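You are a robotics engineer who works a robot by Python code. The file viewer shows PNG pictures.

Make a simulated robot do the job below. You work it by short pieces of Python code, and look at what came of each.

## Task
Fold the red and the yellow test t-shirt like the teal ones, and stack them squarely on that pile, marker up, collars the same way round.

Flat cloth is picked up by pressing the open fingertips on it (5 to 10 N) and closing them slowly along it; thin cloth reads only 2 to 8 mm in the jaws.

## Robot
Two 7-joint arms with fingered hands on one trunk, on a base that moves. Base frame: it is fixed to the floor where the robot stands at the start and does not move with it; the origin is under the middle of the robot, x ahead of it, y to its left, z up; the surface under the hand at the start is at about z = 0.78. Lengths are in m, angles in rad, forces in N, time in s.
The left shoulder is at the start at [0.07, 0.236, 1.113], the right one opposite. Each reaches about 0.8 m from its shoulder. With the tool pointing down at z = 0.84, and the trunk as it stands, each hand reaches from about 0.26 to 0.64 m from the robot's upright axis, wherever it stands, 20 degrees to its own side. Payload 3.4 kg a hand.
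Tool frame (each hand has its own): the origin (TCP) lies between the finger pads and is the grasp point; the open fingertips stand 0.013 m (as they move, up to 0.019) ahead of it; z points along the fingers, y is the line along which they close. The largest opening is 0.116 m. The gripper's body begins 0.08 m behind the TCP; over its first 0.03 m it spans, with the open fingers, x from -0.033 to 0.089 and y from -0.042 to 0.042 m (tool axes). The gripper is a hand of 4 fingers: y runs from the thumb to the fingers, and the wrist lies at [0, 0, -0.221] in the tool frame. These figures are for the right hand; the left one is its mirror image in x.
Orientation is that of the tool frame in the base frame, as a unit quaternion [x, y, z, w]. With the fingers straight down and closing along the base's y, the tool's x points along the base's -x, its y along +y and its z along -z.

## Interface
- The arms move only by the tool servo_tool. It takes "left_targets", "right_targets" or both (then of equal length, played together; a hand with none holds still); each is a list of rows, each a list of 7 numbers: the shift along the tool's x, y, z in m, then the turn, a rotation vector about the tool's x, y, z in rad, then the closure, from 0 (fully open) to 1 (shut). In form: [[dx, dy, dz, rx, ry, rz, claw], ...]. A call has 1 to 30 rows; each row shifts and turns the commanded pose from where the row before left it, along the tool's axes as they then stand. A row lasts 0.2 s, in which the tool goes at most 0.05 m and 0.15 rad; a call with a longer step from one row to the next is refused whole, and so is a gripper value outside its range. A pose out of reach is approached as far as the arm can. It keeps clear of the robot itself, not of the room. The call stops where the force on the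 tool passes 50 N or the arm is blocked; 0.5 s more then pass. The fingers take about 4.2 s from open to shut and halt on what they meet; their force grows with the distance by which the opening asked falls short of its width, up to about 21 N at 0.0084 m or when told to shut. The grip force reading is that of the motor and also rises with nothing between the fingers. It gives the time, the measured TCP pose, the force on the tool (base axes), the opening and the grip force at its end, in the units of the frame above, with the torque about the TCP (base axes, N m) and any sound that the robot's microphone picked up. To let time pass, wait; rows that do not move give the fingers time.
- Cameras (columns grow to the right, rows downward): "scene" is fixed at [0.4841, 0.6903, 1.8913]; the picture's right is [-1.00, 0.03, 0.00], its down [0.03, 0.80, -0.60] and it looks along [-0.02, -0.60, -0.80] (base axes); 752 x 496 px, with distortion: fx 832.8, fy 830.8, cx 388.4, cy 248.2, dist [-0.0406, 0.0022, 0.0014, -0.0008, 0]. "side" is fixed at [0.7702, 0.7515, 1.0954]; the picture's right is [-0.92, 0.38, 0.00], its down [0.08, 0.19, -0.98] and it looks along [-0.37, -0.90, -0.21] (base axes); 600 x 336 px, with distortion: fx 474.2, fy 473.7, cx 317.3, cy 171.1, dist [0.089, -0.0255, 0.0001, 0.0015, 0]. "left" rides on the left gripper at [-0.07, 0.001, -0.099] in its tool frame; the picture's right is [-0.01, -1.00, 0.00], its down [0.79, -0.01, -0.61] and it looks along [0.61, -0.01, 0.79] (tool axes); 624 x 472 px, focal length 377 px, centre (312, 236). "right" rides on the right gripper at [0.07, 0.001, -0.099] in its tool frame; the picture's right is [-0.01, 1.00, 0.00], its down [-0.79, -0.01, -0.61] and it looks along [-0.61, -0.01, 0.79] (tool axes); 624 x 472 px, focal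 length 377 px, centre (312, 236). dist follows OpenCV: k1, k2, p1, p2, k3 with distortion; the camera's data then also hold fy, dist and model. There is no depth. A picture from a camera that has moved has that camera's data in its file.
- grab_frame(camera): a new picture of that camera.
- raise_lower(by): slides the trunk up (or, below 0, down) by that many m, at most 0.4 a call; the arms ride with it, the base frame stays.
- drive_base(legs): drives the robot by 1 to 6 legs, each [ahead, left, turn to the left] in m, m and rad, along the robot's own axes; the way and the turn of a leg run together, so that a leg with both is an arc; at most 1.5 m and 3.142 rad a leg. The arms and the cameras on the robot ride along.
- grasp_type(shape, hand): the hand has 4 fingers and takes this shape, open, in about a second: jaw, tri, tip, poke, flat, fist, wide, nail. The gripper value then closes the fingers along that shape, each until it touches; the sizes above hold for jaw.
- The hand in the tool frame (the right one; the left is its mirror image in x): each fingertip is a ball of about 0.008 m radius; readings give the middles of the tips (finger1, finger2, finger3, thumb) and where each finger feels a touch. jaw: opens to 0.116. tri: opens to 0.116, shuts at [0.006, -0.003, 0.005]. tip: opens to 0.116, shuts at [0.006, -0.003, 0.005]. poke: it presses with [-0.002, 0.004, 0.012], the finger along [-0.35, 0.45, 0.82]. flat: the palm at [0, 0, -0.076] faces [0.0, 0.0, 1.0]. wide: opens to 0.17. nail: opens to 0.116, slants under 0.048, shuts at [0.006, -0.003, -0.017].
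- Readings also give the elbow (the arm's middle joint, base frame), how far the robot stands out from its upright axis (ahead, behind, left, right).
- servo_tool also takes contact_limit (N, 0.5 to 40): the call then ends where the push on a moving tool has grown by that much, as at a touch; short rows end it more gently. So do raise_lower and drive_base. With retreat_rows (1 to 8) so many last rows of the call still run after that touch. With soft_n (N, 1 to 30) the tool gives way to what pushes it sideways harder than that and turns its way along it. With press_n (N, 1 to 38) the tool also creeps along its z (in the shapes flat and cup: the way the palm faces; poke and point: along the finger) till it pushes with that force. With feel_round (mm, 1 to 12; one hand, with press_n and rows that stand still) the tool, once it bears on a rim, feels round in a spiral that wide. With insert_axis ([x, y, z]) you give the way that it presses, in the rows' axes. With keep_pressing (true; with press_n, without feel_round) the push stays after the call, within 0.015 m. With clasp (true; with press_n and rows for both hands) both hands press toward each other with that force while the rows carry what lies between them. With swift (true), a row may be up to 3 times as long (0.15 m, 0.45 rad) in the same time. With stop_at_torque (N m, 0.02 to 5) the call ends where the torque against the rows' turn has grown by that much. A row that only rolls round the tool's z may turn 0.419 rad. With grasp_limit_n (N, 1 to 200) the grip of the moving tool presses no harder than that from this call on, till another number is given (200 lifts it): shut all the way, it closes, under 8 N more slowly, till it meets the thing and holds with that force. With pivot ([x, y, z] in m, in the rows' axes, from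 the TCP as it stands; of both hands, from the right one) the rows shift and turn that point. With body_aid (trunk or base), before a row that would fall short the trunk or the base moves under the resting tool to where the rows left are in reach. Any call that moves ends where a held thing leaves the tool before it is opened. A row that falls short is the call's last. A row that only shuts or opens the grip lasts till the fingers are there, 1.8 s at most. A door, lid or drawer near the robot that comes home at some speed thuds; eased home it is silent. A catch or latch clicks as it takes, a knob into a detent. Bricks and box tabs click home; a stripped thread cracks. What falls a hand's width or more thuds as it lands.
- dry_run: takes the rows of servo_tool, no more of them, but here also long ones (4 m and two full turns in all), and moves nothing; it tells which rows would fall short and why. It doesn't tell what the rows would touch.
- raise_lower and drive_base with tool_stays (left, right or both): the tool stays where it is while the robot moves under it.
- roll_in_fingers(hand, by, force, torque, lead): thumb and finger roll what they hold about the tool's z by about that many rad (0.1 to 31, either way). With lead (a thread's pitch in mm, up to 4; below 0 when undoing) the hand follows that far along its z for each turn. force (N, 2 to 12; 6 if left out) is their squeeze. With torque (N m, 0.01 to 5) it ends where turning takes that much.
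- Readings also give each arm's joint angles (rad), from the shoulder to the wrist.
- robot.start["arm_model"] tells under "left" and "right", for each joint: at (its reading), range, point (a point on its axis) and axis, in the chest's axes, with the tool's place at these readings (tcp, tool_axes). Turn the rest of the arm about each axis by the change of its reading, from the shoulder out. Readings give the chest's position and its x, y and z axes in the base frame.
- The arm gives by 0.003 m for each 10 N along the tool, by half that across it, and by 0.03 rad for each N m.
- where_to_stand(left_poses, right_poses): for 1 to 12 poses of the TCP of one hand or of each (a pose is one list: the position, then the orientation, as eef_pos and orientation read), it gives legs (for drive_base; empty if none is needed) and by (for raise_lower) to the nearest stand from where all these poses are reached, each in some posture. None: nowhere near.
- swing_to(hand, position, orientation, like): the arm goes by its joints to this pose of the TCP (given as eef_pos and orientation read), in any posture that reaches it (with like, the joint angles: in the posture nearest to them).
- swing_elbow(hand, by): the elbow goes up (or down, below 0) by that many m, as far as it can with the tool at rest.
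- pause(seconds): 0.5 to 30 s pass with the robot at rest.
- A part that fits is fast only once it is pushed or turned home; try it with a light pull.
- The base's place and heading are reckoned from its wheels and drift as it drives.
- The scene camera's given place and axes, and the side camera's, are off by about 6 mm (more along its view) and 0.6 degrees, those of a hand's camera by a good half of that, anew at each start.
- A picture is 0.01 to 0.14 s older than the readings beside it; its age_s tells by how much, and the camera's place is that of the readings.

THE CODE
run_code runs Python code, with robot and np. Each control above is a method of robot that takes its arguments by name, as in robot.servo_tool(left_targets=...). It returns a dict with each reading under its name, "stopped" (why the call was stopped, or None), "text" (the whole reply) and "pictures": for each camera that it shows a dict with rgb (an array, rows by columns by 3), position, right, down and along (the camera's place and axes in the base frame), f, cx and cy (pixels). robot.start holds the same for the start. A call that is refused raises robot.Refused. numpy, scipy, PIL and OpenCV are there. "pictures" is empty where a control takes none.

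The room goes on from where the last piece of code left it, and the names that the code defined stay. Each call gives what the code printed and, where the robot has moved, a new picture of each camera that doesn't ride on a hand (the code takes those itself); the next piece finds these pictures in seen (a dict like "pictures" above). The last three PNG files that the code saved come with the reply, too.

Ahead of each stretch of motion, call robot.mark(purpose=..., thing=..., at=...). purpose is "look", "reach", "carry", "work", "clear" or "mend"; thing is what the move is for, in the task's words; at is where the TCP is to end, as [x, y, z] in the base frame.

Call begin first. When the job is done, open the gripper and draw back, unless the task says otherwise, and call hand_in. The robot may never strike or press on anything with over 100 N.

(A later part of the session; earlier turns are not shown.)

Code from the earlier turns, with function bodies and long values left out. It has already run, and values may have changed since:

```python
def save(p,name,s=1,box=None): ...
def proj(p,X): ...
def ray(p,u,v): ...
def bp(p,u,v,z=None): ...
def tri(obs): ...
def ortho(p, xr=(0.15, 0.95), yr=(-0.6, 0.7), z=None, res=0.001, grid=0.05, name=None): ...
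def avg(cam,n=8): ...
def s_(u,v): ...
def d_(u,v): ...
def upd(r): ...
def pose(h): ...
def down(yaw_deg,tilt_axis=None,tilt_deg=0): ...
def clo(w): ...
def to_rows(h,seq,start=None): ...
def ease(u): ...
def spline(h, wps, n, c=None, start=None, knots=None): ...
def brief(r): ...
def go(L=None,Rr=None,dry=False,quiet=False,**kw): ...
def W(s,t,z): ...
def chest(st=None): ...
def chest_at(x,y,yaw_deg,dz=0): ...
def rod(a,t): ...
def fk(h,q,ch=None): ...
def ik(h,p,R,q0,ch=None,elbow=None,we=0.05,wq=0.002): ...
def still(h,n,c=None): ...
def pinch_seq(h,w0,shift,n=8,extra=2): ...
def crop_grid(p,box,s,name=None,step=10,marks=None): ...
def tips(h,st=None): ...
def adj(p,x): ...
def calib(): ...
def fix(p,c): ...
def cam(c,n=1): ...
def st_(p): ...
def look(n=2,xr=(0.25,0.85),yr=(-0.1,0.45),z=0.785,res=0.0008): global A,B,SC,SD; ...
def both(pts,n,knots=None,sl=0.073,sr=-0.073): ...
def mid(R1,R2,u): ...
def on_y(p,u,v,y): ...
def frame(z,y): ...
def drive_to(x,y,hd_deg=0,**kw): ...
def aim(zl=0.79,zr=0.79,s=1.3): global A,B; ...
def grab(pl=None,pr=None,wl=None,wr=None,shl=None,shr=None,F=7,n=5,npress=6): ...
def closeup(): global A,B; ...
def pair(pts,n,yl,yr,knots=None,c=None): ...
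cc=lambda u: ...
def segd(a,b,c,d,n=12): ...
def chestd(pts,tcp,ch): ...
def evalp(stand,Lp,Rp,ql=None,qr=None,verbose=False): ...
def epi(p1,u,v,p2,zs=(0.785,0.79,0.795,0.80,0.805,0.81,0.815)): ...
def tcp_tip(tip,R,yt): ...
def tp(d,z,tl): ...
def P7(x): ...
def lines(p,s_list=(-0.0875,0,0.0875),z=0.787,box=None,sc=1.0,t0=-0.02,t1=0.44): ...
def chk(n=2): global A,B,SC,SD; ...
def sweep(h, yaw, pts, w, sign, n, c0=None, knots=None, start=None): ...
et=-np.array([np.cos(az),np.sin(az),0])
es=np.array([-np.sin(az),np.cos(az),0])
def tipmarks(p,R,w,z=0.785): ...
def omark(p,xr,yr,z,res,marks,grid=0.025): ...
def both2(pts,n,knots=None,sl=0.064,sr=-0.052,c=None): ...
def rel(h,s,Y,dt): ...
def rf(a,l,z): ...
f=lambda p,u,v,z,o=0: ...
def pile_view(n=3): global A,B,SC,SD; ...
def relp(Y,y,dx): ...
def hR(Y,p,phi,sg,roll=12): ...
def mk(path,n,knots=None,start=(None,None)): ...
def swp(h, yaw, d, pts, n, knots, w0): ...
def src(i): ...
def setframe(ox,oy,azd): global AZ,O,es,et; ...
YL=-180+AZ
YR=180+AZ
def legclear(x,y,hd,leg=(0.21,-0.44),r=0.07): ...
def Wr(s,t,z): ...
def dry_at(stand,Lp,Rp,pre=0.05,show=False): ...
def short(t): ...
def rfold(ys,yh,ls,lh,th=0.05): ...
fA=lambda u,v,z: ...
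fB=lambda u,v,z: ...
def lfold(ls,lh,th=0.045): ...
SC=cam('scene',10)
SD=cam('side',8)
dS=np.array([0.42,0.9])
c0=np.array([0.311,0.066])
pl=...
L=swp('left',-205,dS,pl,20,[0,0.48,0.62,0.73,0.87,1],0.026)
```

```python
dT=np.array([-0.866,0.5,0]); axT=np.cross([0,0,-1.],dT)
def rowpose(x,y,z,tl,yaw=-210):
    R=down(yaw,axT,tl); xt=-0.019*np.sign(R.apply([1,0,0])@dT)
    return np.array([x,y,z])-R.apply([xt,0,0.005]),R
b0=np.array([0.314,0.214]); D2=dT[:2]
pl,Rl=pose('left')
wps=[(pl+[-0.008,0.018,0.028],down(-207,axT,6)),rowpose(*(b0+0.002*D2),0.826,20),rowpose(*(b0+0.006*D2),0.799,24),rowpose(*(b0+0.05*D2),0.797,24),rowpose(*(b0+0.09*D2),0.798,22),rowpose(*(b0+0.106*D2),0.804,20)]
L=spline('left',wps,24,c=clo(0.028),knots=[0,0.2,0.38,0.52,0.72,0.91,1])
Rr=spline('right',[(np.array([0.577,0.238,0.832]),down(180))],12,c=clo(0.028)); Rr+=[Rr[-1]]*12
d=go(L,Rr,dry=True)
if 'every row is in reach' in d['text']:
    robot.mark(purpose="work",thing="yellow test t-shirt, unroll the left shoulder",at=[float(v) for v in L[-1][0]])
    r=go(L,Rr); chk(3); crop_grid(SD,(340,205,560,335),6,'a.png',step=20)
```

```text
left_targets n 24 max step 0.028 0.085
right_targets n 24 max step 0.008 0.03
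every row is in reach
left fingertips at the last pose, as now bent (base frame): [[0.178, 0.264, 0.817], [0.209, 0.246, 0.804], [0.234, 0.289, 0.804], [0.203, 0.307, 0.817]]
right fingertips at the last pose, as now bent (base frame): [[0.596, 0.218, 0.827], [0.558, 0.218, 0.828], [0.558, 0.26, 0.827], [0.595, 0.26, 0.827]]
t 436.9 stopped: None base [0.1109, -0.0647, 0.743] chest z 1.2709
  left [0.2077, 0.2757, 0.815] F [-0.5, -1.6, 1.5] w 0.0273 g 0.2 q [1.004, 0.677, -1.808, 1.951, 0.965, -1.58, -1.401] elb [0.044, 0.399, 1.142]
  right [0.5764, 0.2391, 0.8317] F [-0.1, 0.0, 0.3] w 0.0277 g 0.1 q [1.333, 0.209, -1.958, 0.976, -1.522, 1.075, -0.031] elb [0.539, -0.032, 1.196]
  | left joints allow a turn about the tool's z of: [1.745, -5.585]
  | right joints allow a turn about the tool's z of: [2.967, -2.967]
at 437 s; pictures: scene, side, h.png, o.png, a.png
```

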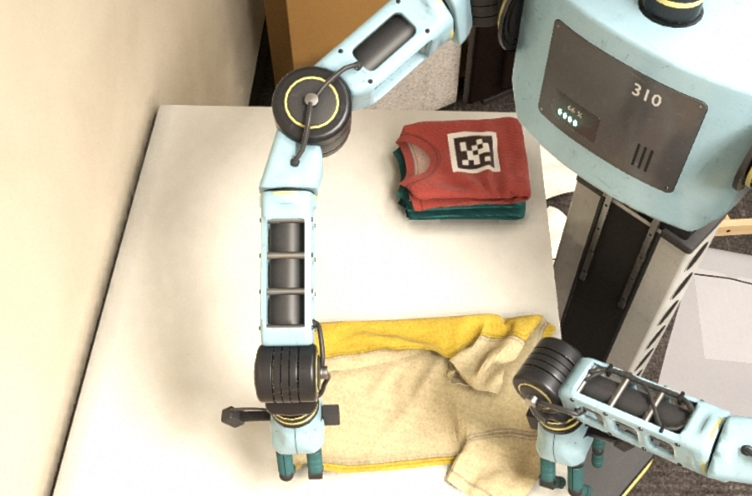

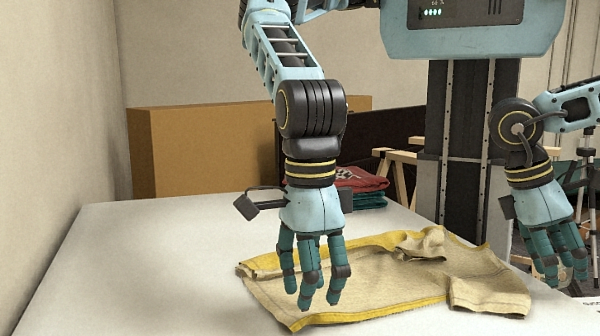

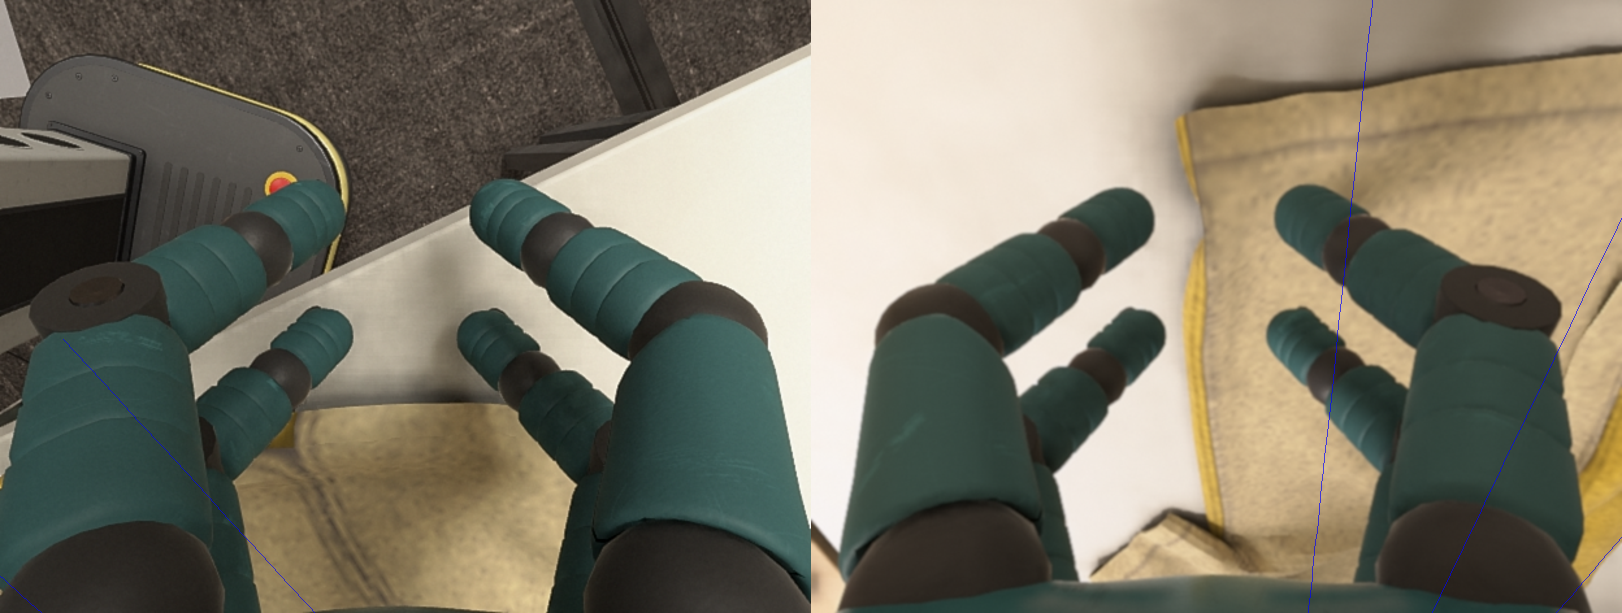

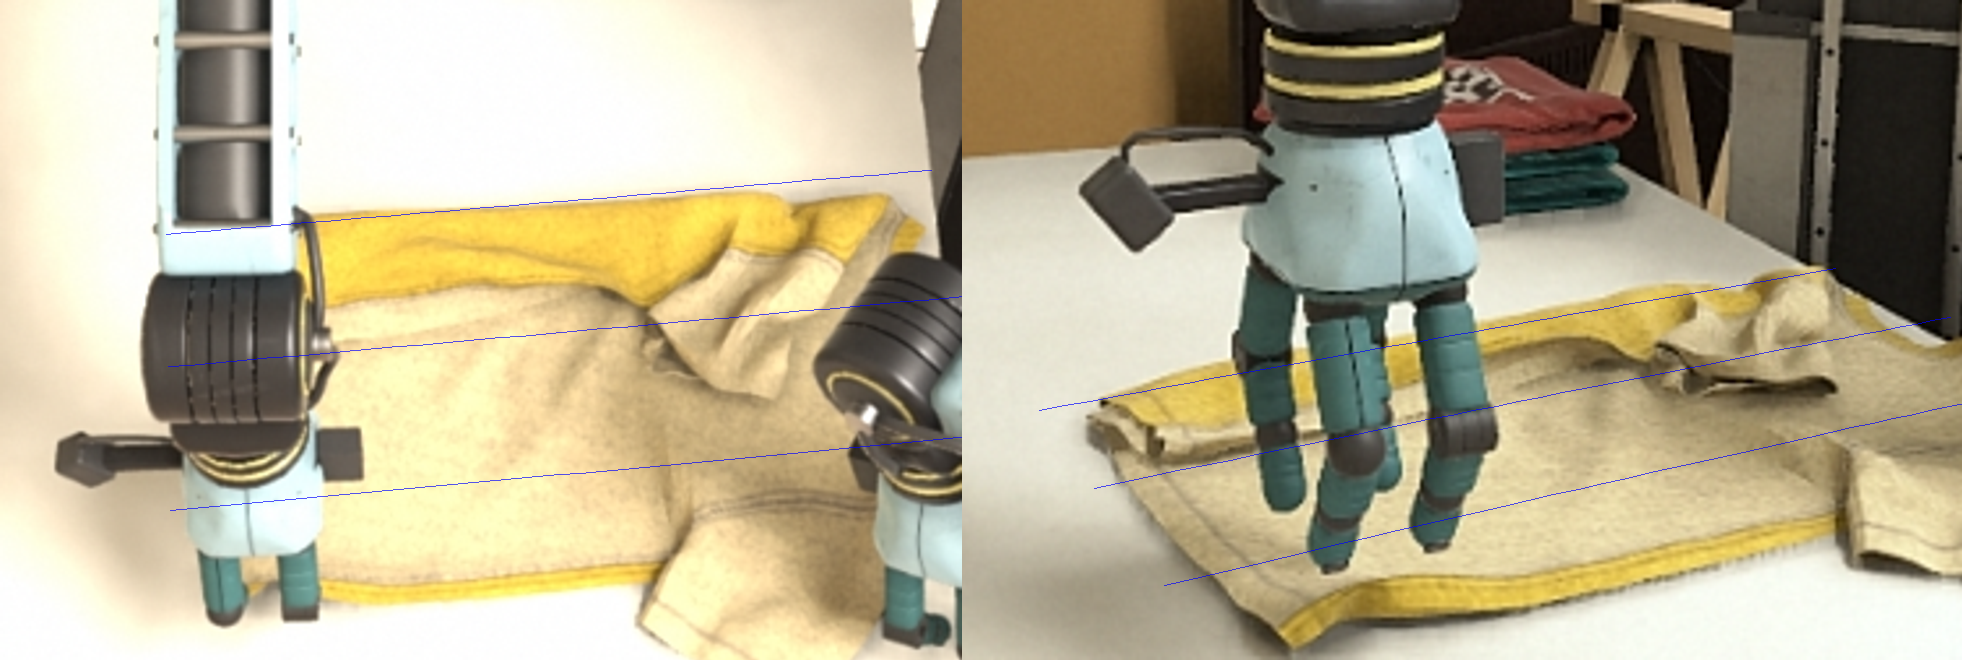

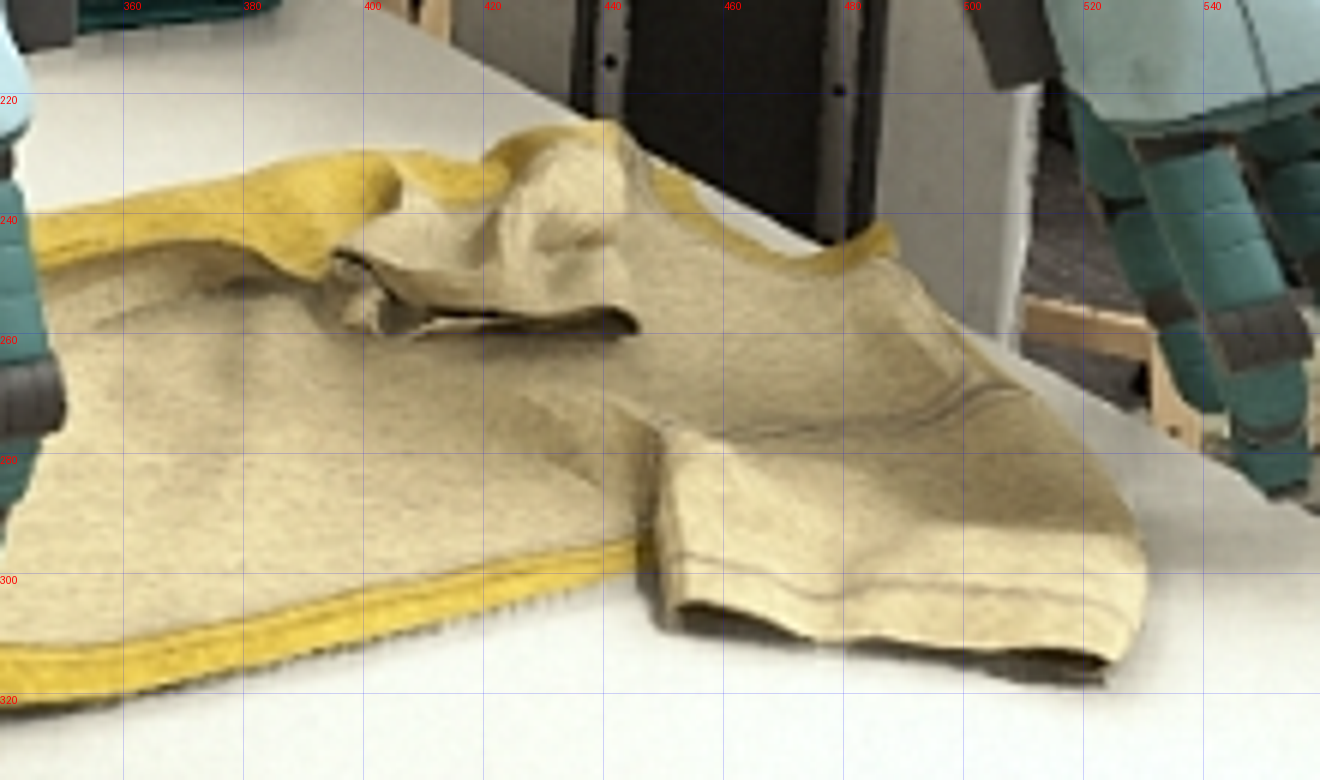

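```python
print('right crease',[st_(bp(SC,200+u/2.6,240+v/2.6,0.795)) for u,v in [(325,215),(500,205),(650,199),(755,193),(810,201),(885,194)]])
print('cuff',[bp(SD,u,v,z).round(4) for u,v,z in [(450,308,0.784),(475,311,0.785),(500,313,0.786),(523,316,0.785)]], bp(SC,446,480,0.79).round(4))
print('hemL',[fB(u,v,0.787) for u,v in [(1177,118),(1187,170),(1198,235),(1184,300),(1190,400),(1208,520)]])
print('B cuff',fB(1172,512,0.79),fB(1092,575,0.79))
aim(0.788,0.788)
```

```text
right crease [array([-0.0861,  0.0747,  0.795 ]), array([-0.0828,  0.178 ,  0.795 ]), array([-0.0783,  0.2669,  0.795 ]), array([-0.0763,  0.3297,  0.795 ]), array([-0.0675,  0.3613,  0.795 ]), array([-0.0679,  0.4068,  0.795 ])]
cuff [array([0.3892, 0.2731, 0.784 ]), array([0.365 , 0.2926, 0.785 ]), array([0.3399, 0.3093, 0.786 ]), array([0.3167, 0.3239, 0.785 ])] [0.3842 0.2736 0.79  ]
hemL [array([0.6045, 0.2497, 0.787 ]), array([0.589 , 0.2475, 0.787 ]), array([0.5666, 0.2447, 0.787 ]), array([0.5397, 0.2506, 0.787 ]), array([0.4856, 0.2504, 0.787 ]), array([0.3869, 0.244 , 0.787 ])]
B cuff [0.4004 0.263  0.79  ] [0.3266 0.3176 0.79  ]
at 437 s; pictures: h.png
```

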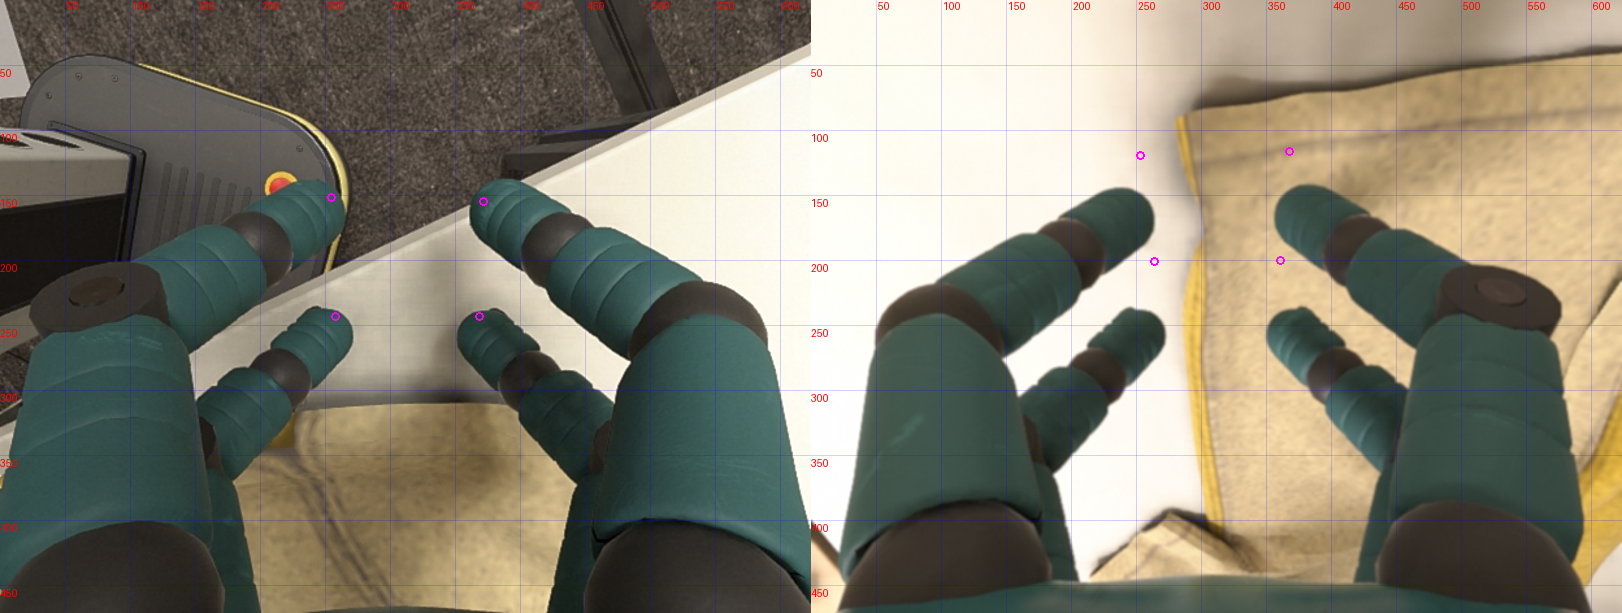

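```python
pl,Rl=pose('left')
gl=np.array([0.338,0.289,0.802]); gRl=down(-214)
L=spline('left',[(pl+[0.006,0.002,0.025],down(-210,axT,17)),(np.array([0.28,0.285,0.85]),down(-212,axT,6)),(gl+[0,0,0.03],gRl)],10,c=clo(0.028))
robot.mark(purpose="reach",thing="yellow test t-shirt, left sleeve and hem corner",at=[float(v) for v in gl])
r=go(L); aim(0.788,0.788)
```

```text
t 439.3 stopped: None base [0.1109, -0.0647, 0.743] chest z 1.2709
  left [0.3382, 0.2894, 0.8323] F [-0.9, -1.4, 1.2] w 0.0273 g 0.1 q [1.045, 0.609, -1.635, 1.749, 1.065, -1.302, -1.682] elb [0.068, 0.398, 1.149]
  right [0.5771, 0.2393, 0.8319] F [-0.2, 0.1, 0.5] w 0.0277 g 0.0 q [1.333, 0.209, -1.958, 0.974, -1.522, 1.077, -0.031] elb [0.54, -0.032, 1.196]
  | left joints allow a turn about the tool's z of: [1.396, -5.585]
at 439 s; pictures: scene, side, h.png
```

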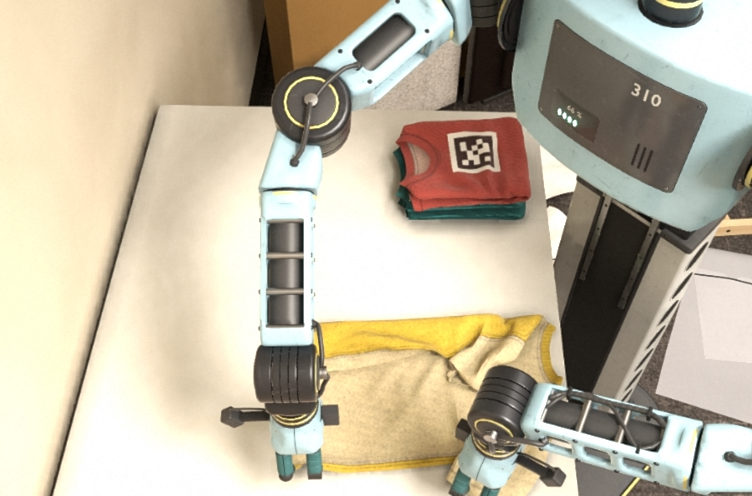

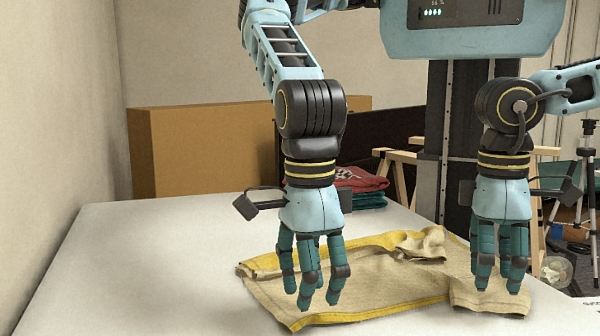

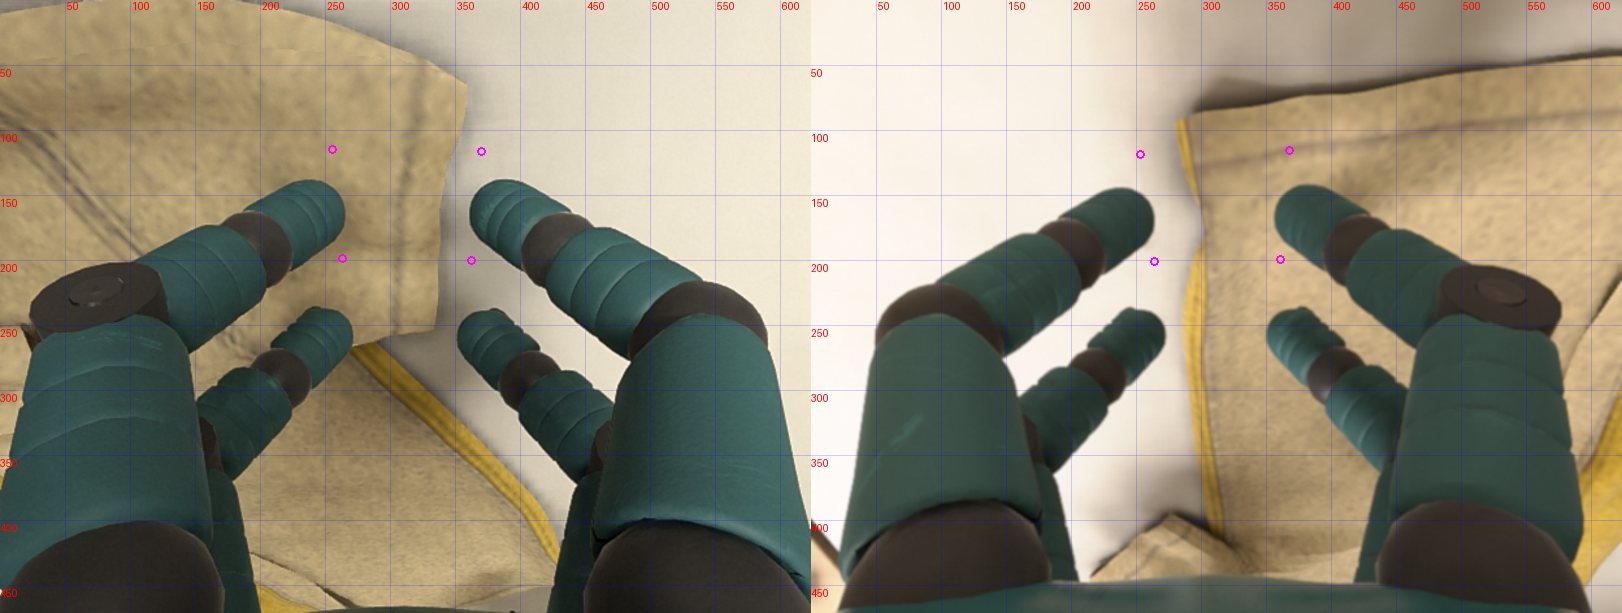

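```python
gl=np.array([0.3385,0.290,0.802]); gr=np.array([0.573,0.2365,0.802]); gRr=down(179)
L=spline('left',[(gl,gRl)],4); Rr=spline('right',[(gr,gRr)],4)
r=go(L,Rr,quiet=True); print(r['stopped'],r['left_force'],r['right_force'])
r=go(still('left',6),still('right',6),press_n=7,quiet=True); print(r['left_eef_pos'],r['left_force'],r['right_eef_pos'],r['right_force'])
if r['left_eef_pos'][2]<0.797 and r['right_eef_pos'][2]<0.797:
    ul=gRl.apply([0,1,0]); ul*=-np.sign(ul@es); ur=gRr.apply([0,1,0]); ur*=-np.sign(ur@es)
    r=go(pinch_seq('left',0.028,ul*0.013,n=7),pinch_seq('right',0.028,ur*0.013,n=7),press_n=7)
    print(r['left_fingertips'],r['right_fingertips'])
closeup(); print(st_(pose('left')[0]),st_(pose('right')[0]))
```

```text
None [-0.5, -1.3, 1.3] [-0.1, -0.3, 0.5]
[0.3379, 0.2895, 0.7956] [0.0, -1.8, 3.6] [0.573, 0.2365, 0.7953] [0.8, -1.0, 6.5]
t 444.1 stopped: None base [0.1109, -0.0647, 0.743] chest z 1.2702
  left [0.3312, 0.279, 0.792] F [1.0, 0.1, 6.9] w 0.0148 g 20.7 q [0.993, 0.569, -1.695, 1.677, 1.005, -1.213, -1.663] elb [0.071, 0.389, 1.133]
  right [0.5725, 0.2244, 0.7924] F [0.2, 2.0, 7.2] w 0.0137 g 21.4 q [1.257, 0.195, -1.981, 0.927, -1.552, 1.012, -0.019] elb [0.533, -0.034, 1.175]
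  | left joints allow a turn about the tool's z of: [1.396, -5.585]
  | right joints allow a turn about the tool's z of: [2.967, -2.967]
[[-0.0189, 0.0063, 0.0014], [0.0188, 0.0065, 0.0006], [0.02, -0.0073, 0.0005], [-0.019, -0.0097, 0.002]] [[0.0189, 0.0062, 0.0012], [-0.0184, 0.0091, 0.0004], [-0.0193, -0.0081, 0.0021], [0.018, -0.0097, 0.0019]]
[0.1868 0.277  0.792 ] [0.1163 0.0399 0.7924]
at 444 s; pictures: scene, side, h.png
```

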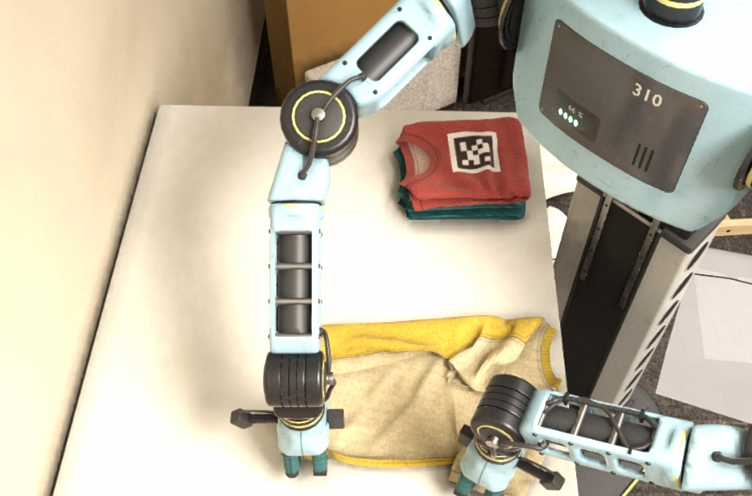

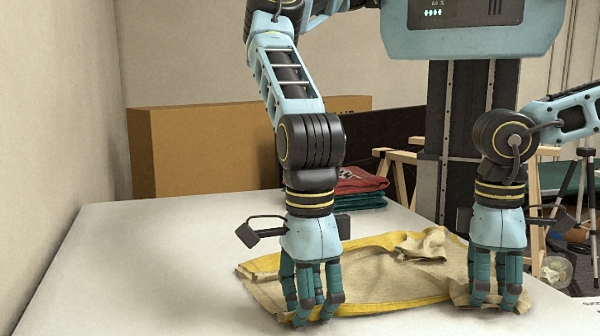

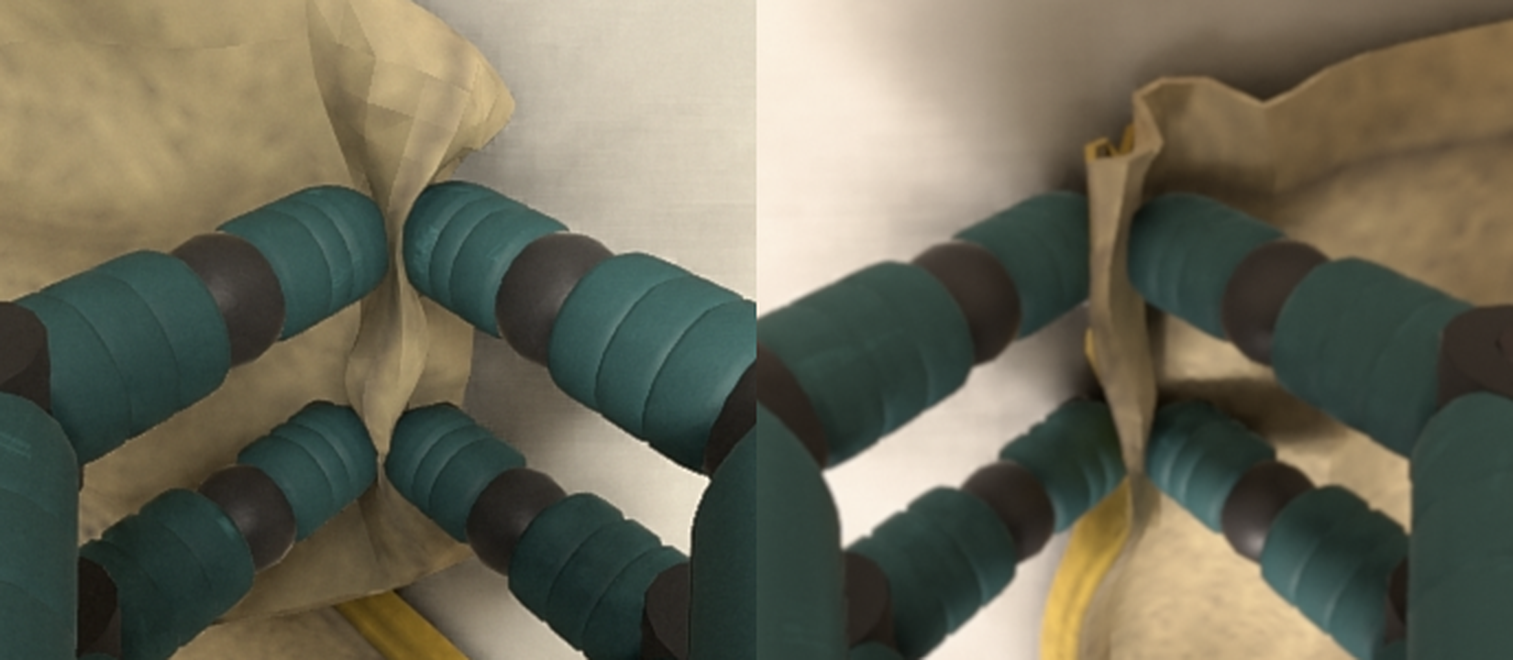

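```python
kn=[0,0.22,0.48,0.76,1]
L=spline('left',[(W(0.165,0.284,0.838),down(-208,et,-3)),(W(0.098,0.290,0.878),down(YL-9,et,-12)),(W(0.035,0.291,0.858),down(YL+10,et,-21)),(W(0.004,0.291,0.822),down(YL+22,et,-27))],19,knots=kn)
Rr=spline('right',[(W(0.109,0.04,0.807),down(180,et,-3)),(W(0.09,0.04,0.819),down(182,et,-14)),(W(0.064,0.04,0.817),down(YR+1,et,-27)),(W(0.044,0.04,0.806),down(YR+2,et,-36))],19,knots=kn)
d=go(L,Rr,dry=True)
if 'every row is in reach' in d['text']:
    robot.mark(purpose="work",thing="yellow test t-shirt, fold left side in",at=[float(v) for v in L[-1][0]])
    r=go(L,Rr); chk(2)
```

```text
left_targets n 19 max step 0.026 0.135
right_targets n 19 max step 0.008 0.068
every row is in reach
left fingertips at the last pose, as now bent (base frame): [[0.314, 0.083, 0.814], [0.349, 0.098, 0.82], [0.342, 0.11, 0.826], [0.307, 0.097, 0.82]]
right fingertips at the last pose, as now bent (base frame): [[0.596, 0.149, 0.799], [0.559, 0.143, 0.796], [0.557, 0.156, 0.805], [0.594, 0.162, 0.808]]
t 453.3 stopped: None base [0.1109, -0.0647, 0.743] chest z 1.2701
  left [0.3291, 0.0951, 0.8207] F [1.1, -0.6, 2.2] w 0.0144 g 20.9 q [0.747, -0.073, -1.799, 1.587, 0.536, -1.906, -0.099] elb [0.169, 0.246, 1.067]
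  right [0.5768, 0.1511, 0.8038] F [1.8, 1.9, 0.1] w 0.0133 g 20.5 q [1.173, 0.874, -1.991, 1.635, -2.124, 0.265, 0.182] elb [0.585, -0.21, 1.184]
  | left joints allow a turn about the tool's z of: [3.142, -3.142]
  | right joints allow a turn about the tool's z of: [4.189, -4.189]
at 453 s; pictures: scene, side, h.png, o.png
```

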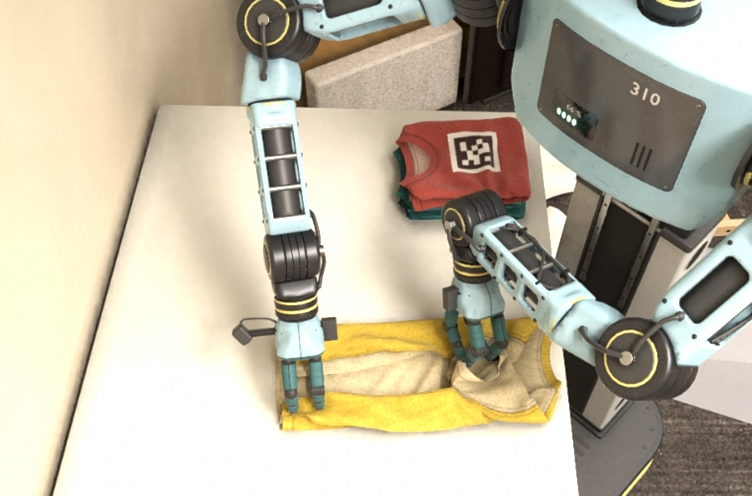

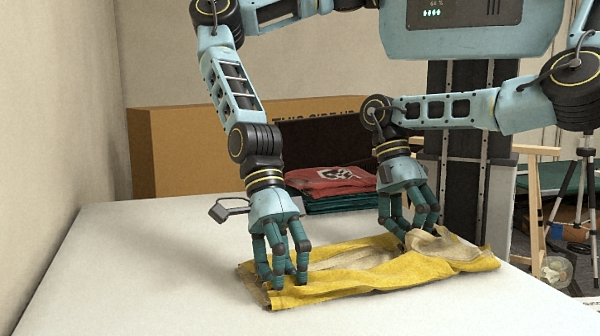

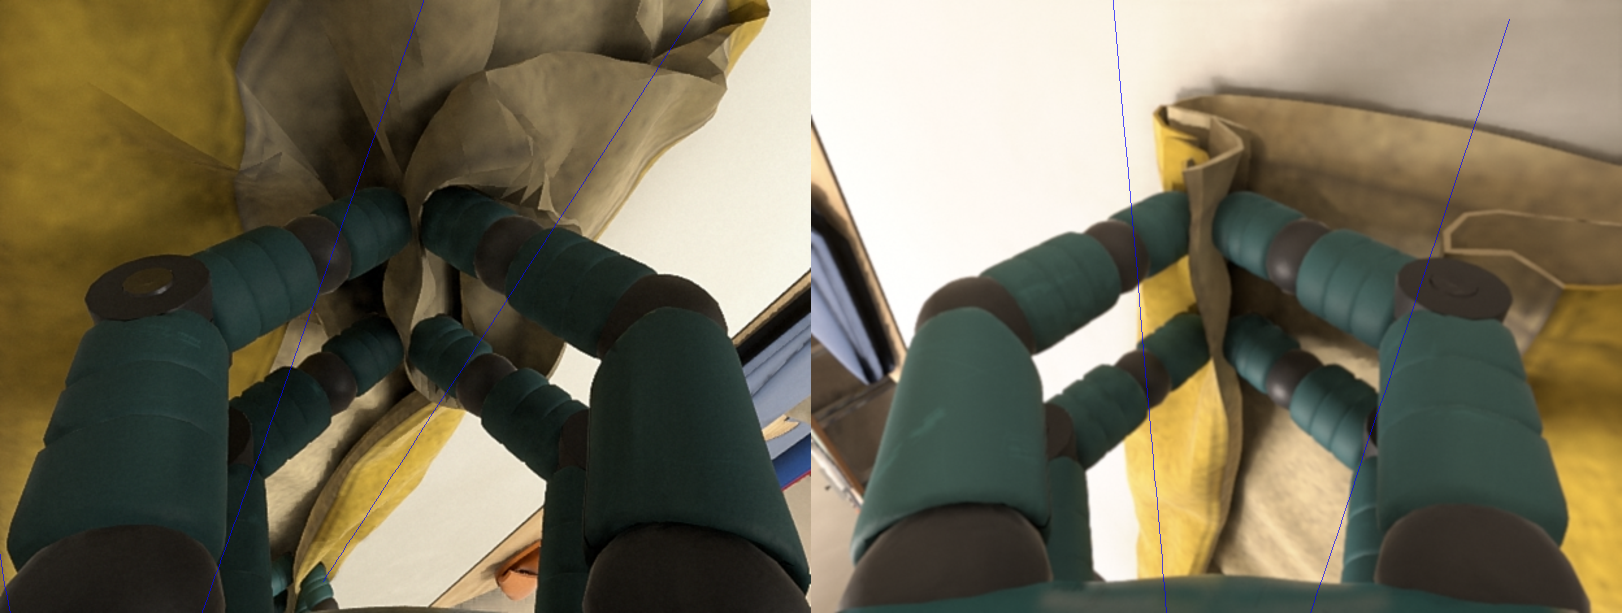

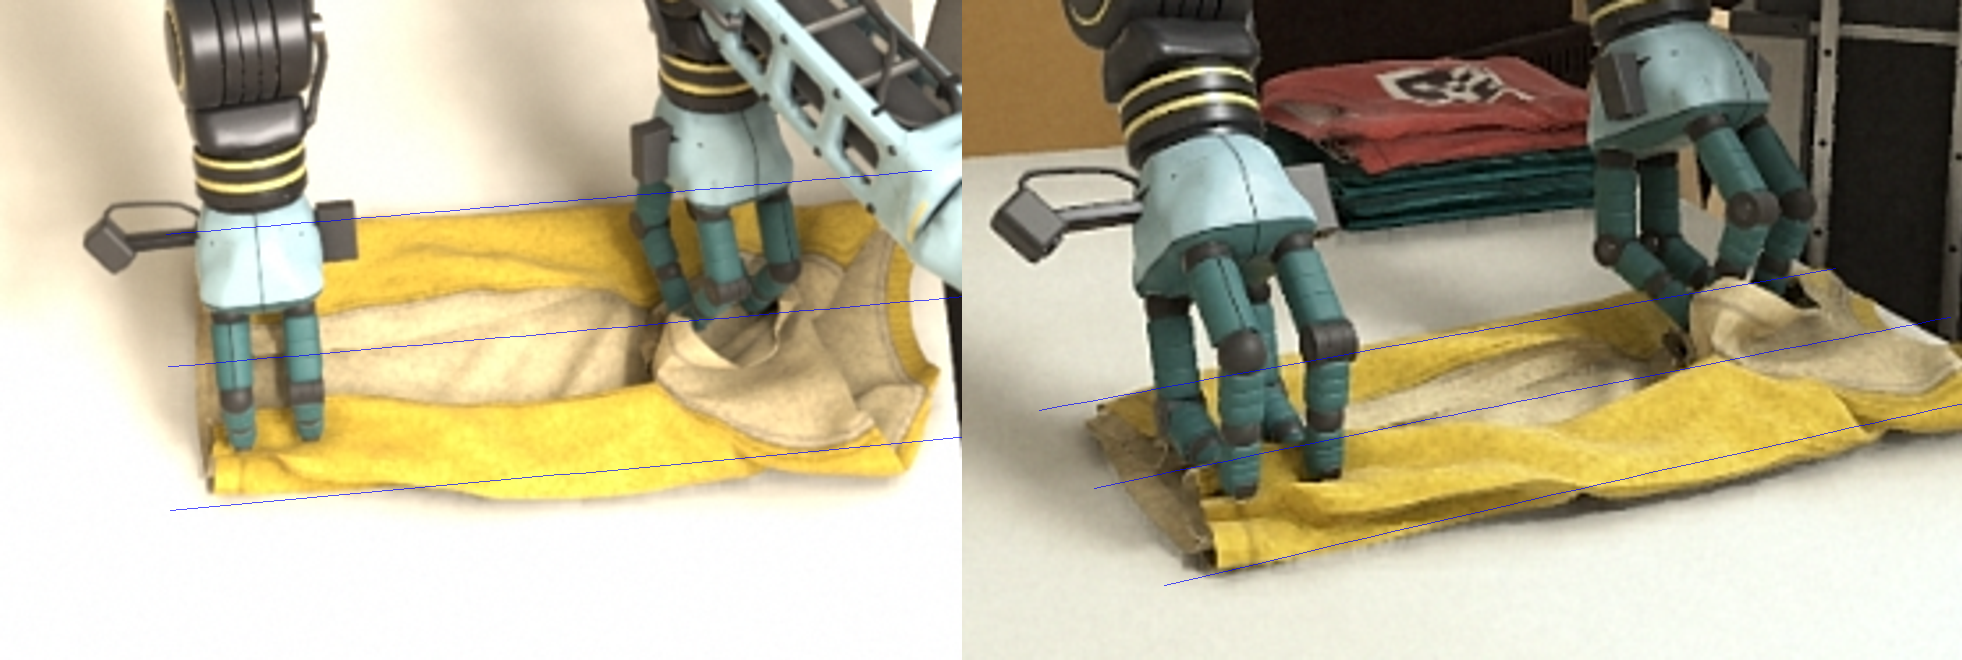

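```python
fS=lambda u,v,z: st_(bp(SC,200+u/2.6,240+v/2.6,z))
print('R',[fS(u,v,0.793) for u,v in [(360,217),(500,210),(620,205),(810,203),(855,200)]])
print('L',[fS(u,v,0.786) for u,v in [(215,492),(300,491),(420,489),(520,499),(620,495),(740,472),(830,474),(903,472)]])
print('collar',fS(935,370,0.792))
fD=lambda u,v,z: st_(bp(SD,200+(u-962)/3.55,150+v/3.55,z))
print('L side',[fD(u,v,0.783) for u,v in [(1218,568),(1350,540),(1580,497),(1720,480),(1880,436)]])
ortho(SC,xr=(0.17,0.67),yr=(-0.05,0.27),z=0.79,res=0.0005,grid=0.025,name='o.png')
```

```text
R [array([-0.0839,  0.0951,  0.793 ]), array([-0.0806,  0.1778,  0.793 ]), array([-0.0771,  0.2489,  0.793 ]), array([-0.0673,  0.3615,  0.793 ]), array([-0.0668,  0.3886,  0.793 ])]
L [array([0.0793, 0.0047, 0.786 ]), array([0.0833, 0.0509, 0.786 ]), array([0.0885, 0.1162, 0.786 ]), array([0.0998, 0.17  , 0.786 ]), array([0.1029, 0.2246, 0.786 ]), array([0.096 , 0.2922, 0.786 ]), array([0.1022, 0.3414, 0.786 ]), array([0.1052, 0.3817, 0.786 ])]
collar [0.0483 0.4115 0.792 ]
L side [array([0.0787, 0.0046, 0.783 ]), array([0.0809, 0.058 , 0.783 ]), array([0.0886, 0.1579, 0.783 ]), array([0.1002, 0.2189, 0.783 ]), array([0.0942, 0.3095, 0.783 ])]
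at 453 s; pictures: o.png
```

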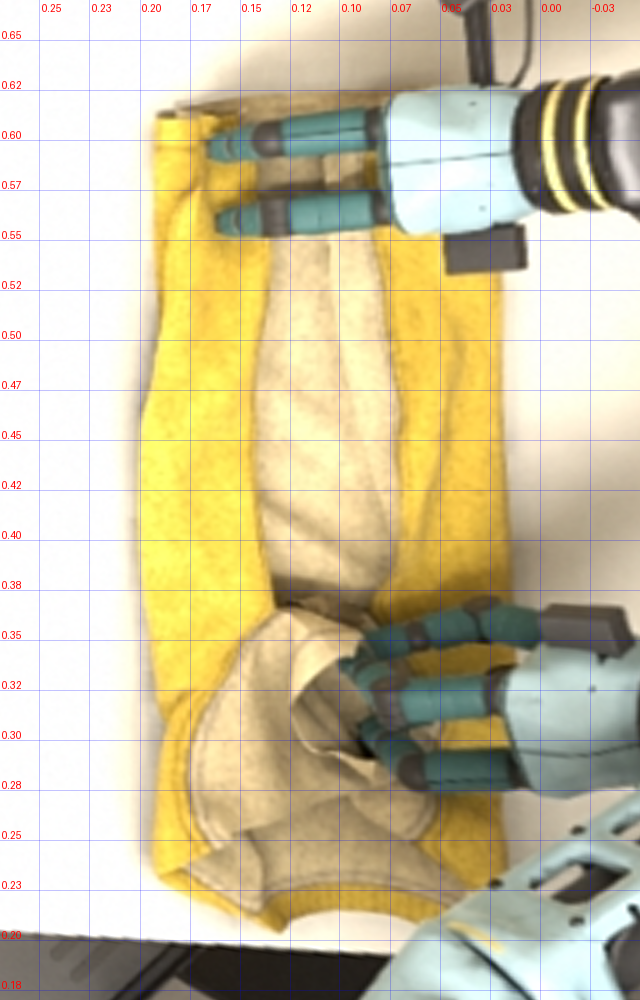

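```python
pl=W(-0.013,0.298,0.820); RL=down(YL+24,et,-21); pr=W(0.040,0.040,0.803); RR=down(YR+2,et,-38)
L=spline('left',[(pl,RL)],5); Rr=spline('right',[(pr,RR)],5)
d=go(L,Rr,dry=True)
if 'every row is in reach' in d['text']:
    r=go(L,Rr); chk(2); crop_grid(SD,(360,205,520,300),8,'a.png',step=20)
```

```text
left_targets n 5 max step 0.006 0.035
right_targets n 5 max step 0.001 0.011
every row is in reach
left fingertips at the last pose, as now bent (base frame): [[0.309, 0.065, 0.814], [0.343, 0.081, 0.819], [0.336, 0.094, 0.824], [0.302, 0.079, 0.818]]
right fingertips at the last pose, as now bent (base frame): [[0.597, 0.146, 0.798], [0.559, 0.141, 0.795], [0.558, 0.153, 0.805], [0.594, 0.159, 0.807]]
t 454.8 stopped: None base [0.1109, -0.0647, 0.743] chest z 1.2701
  left [0.3228, 0.0778, 0.8194] F [0.2, -0.1, 0.9] w 0.014 g 21.0 q [0.716, -0.03, -1.766, 1.656, 0.536, -1.855, -0.054] elb [0.158, 0.251, 1.061]
  right [0.577, 0.1487, 0.8027] F [1.8, 2.4, 0.0] w 0.0133 g 20.9 q [1.164, 0.885, -2.0, 1.63, -2.11, 0.213, 0.161] elb [0.585, -0.214, 1.183]
  | left joints allow a turn about the tool's z of: [3.316, -3.316]
  | right joints allow a turn about the tool's z of: [4.189, -4.014]
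at 455 s; pictures: scene, side, h.png, o.png, a.png
```

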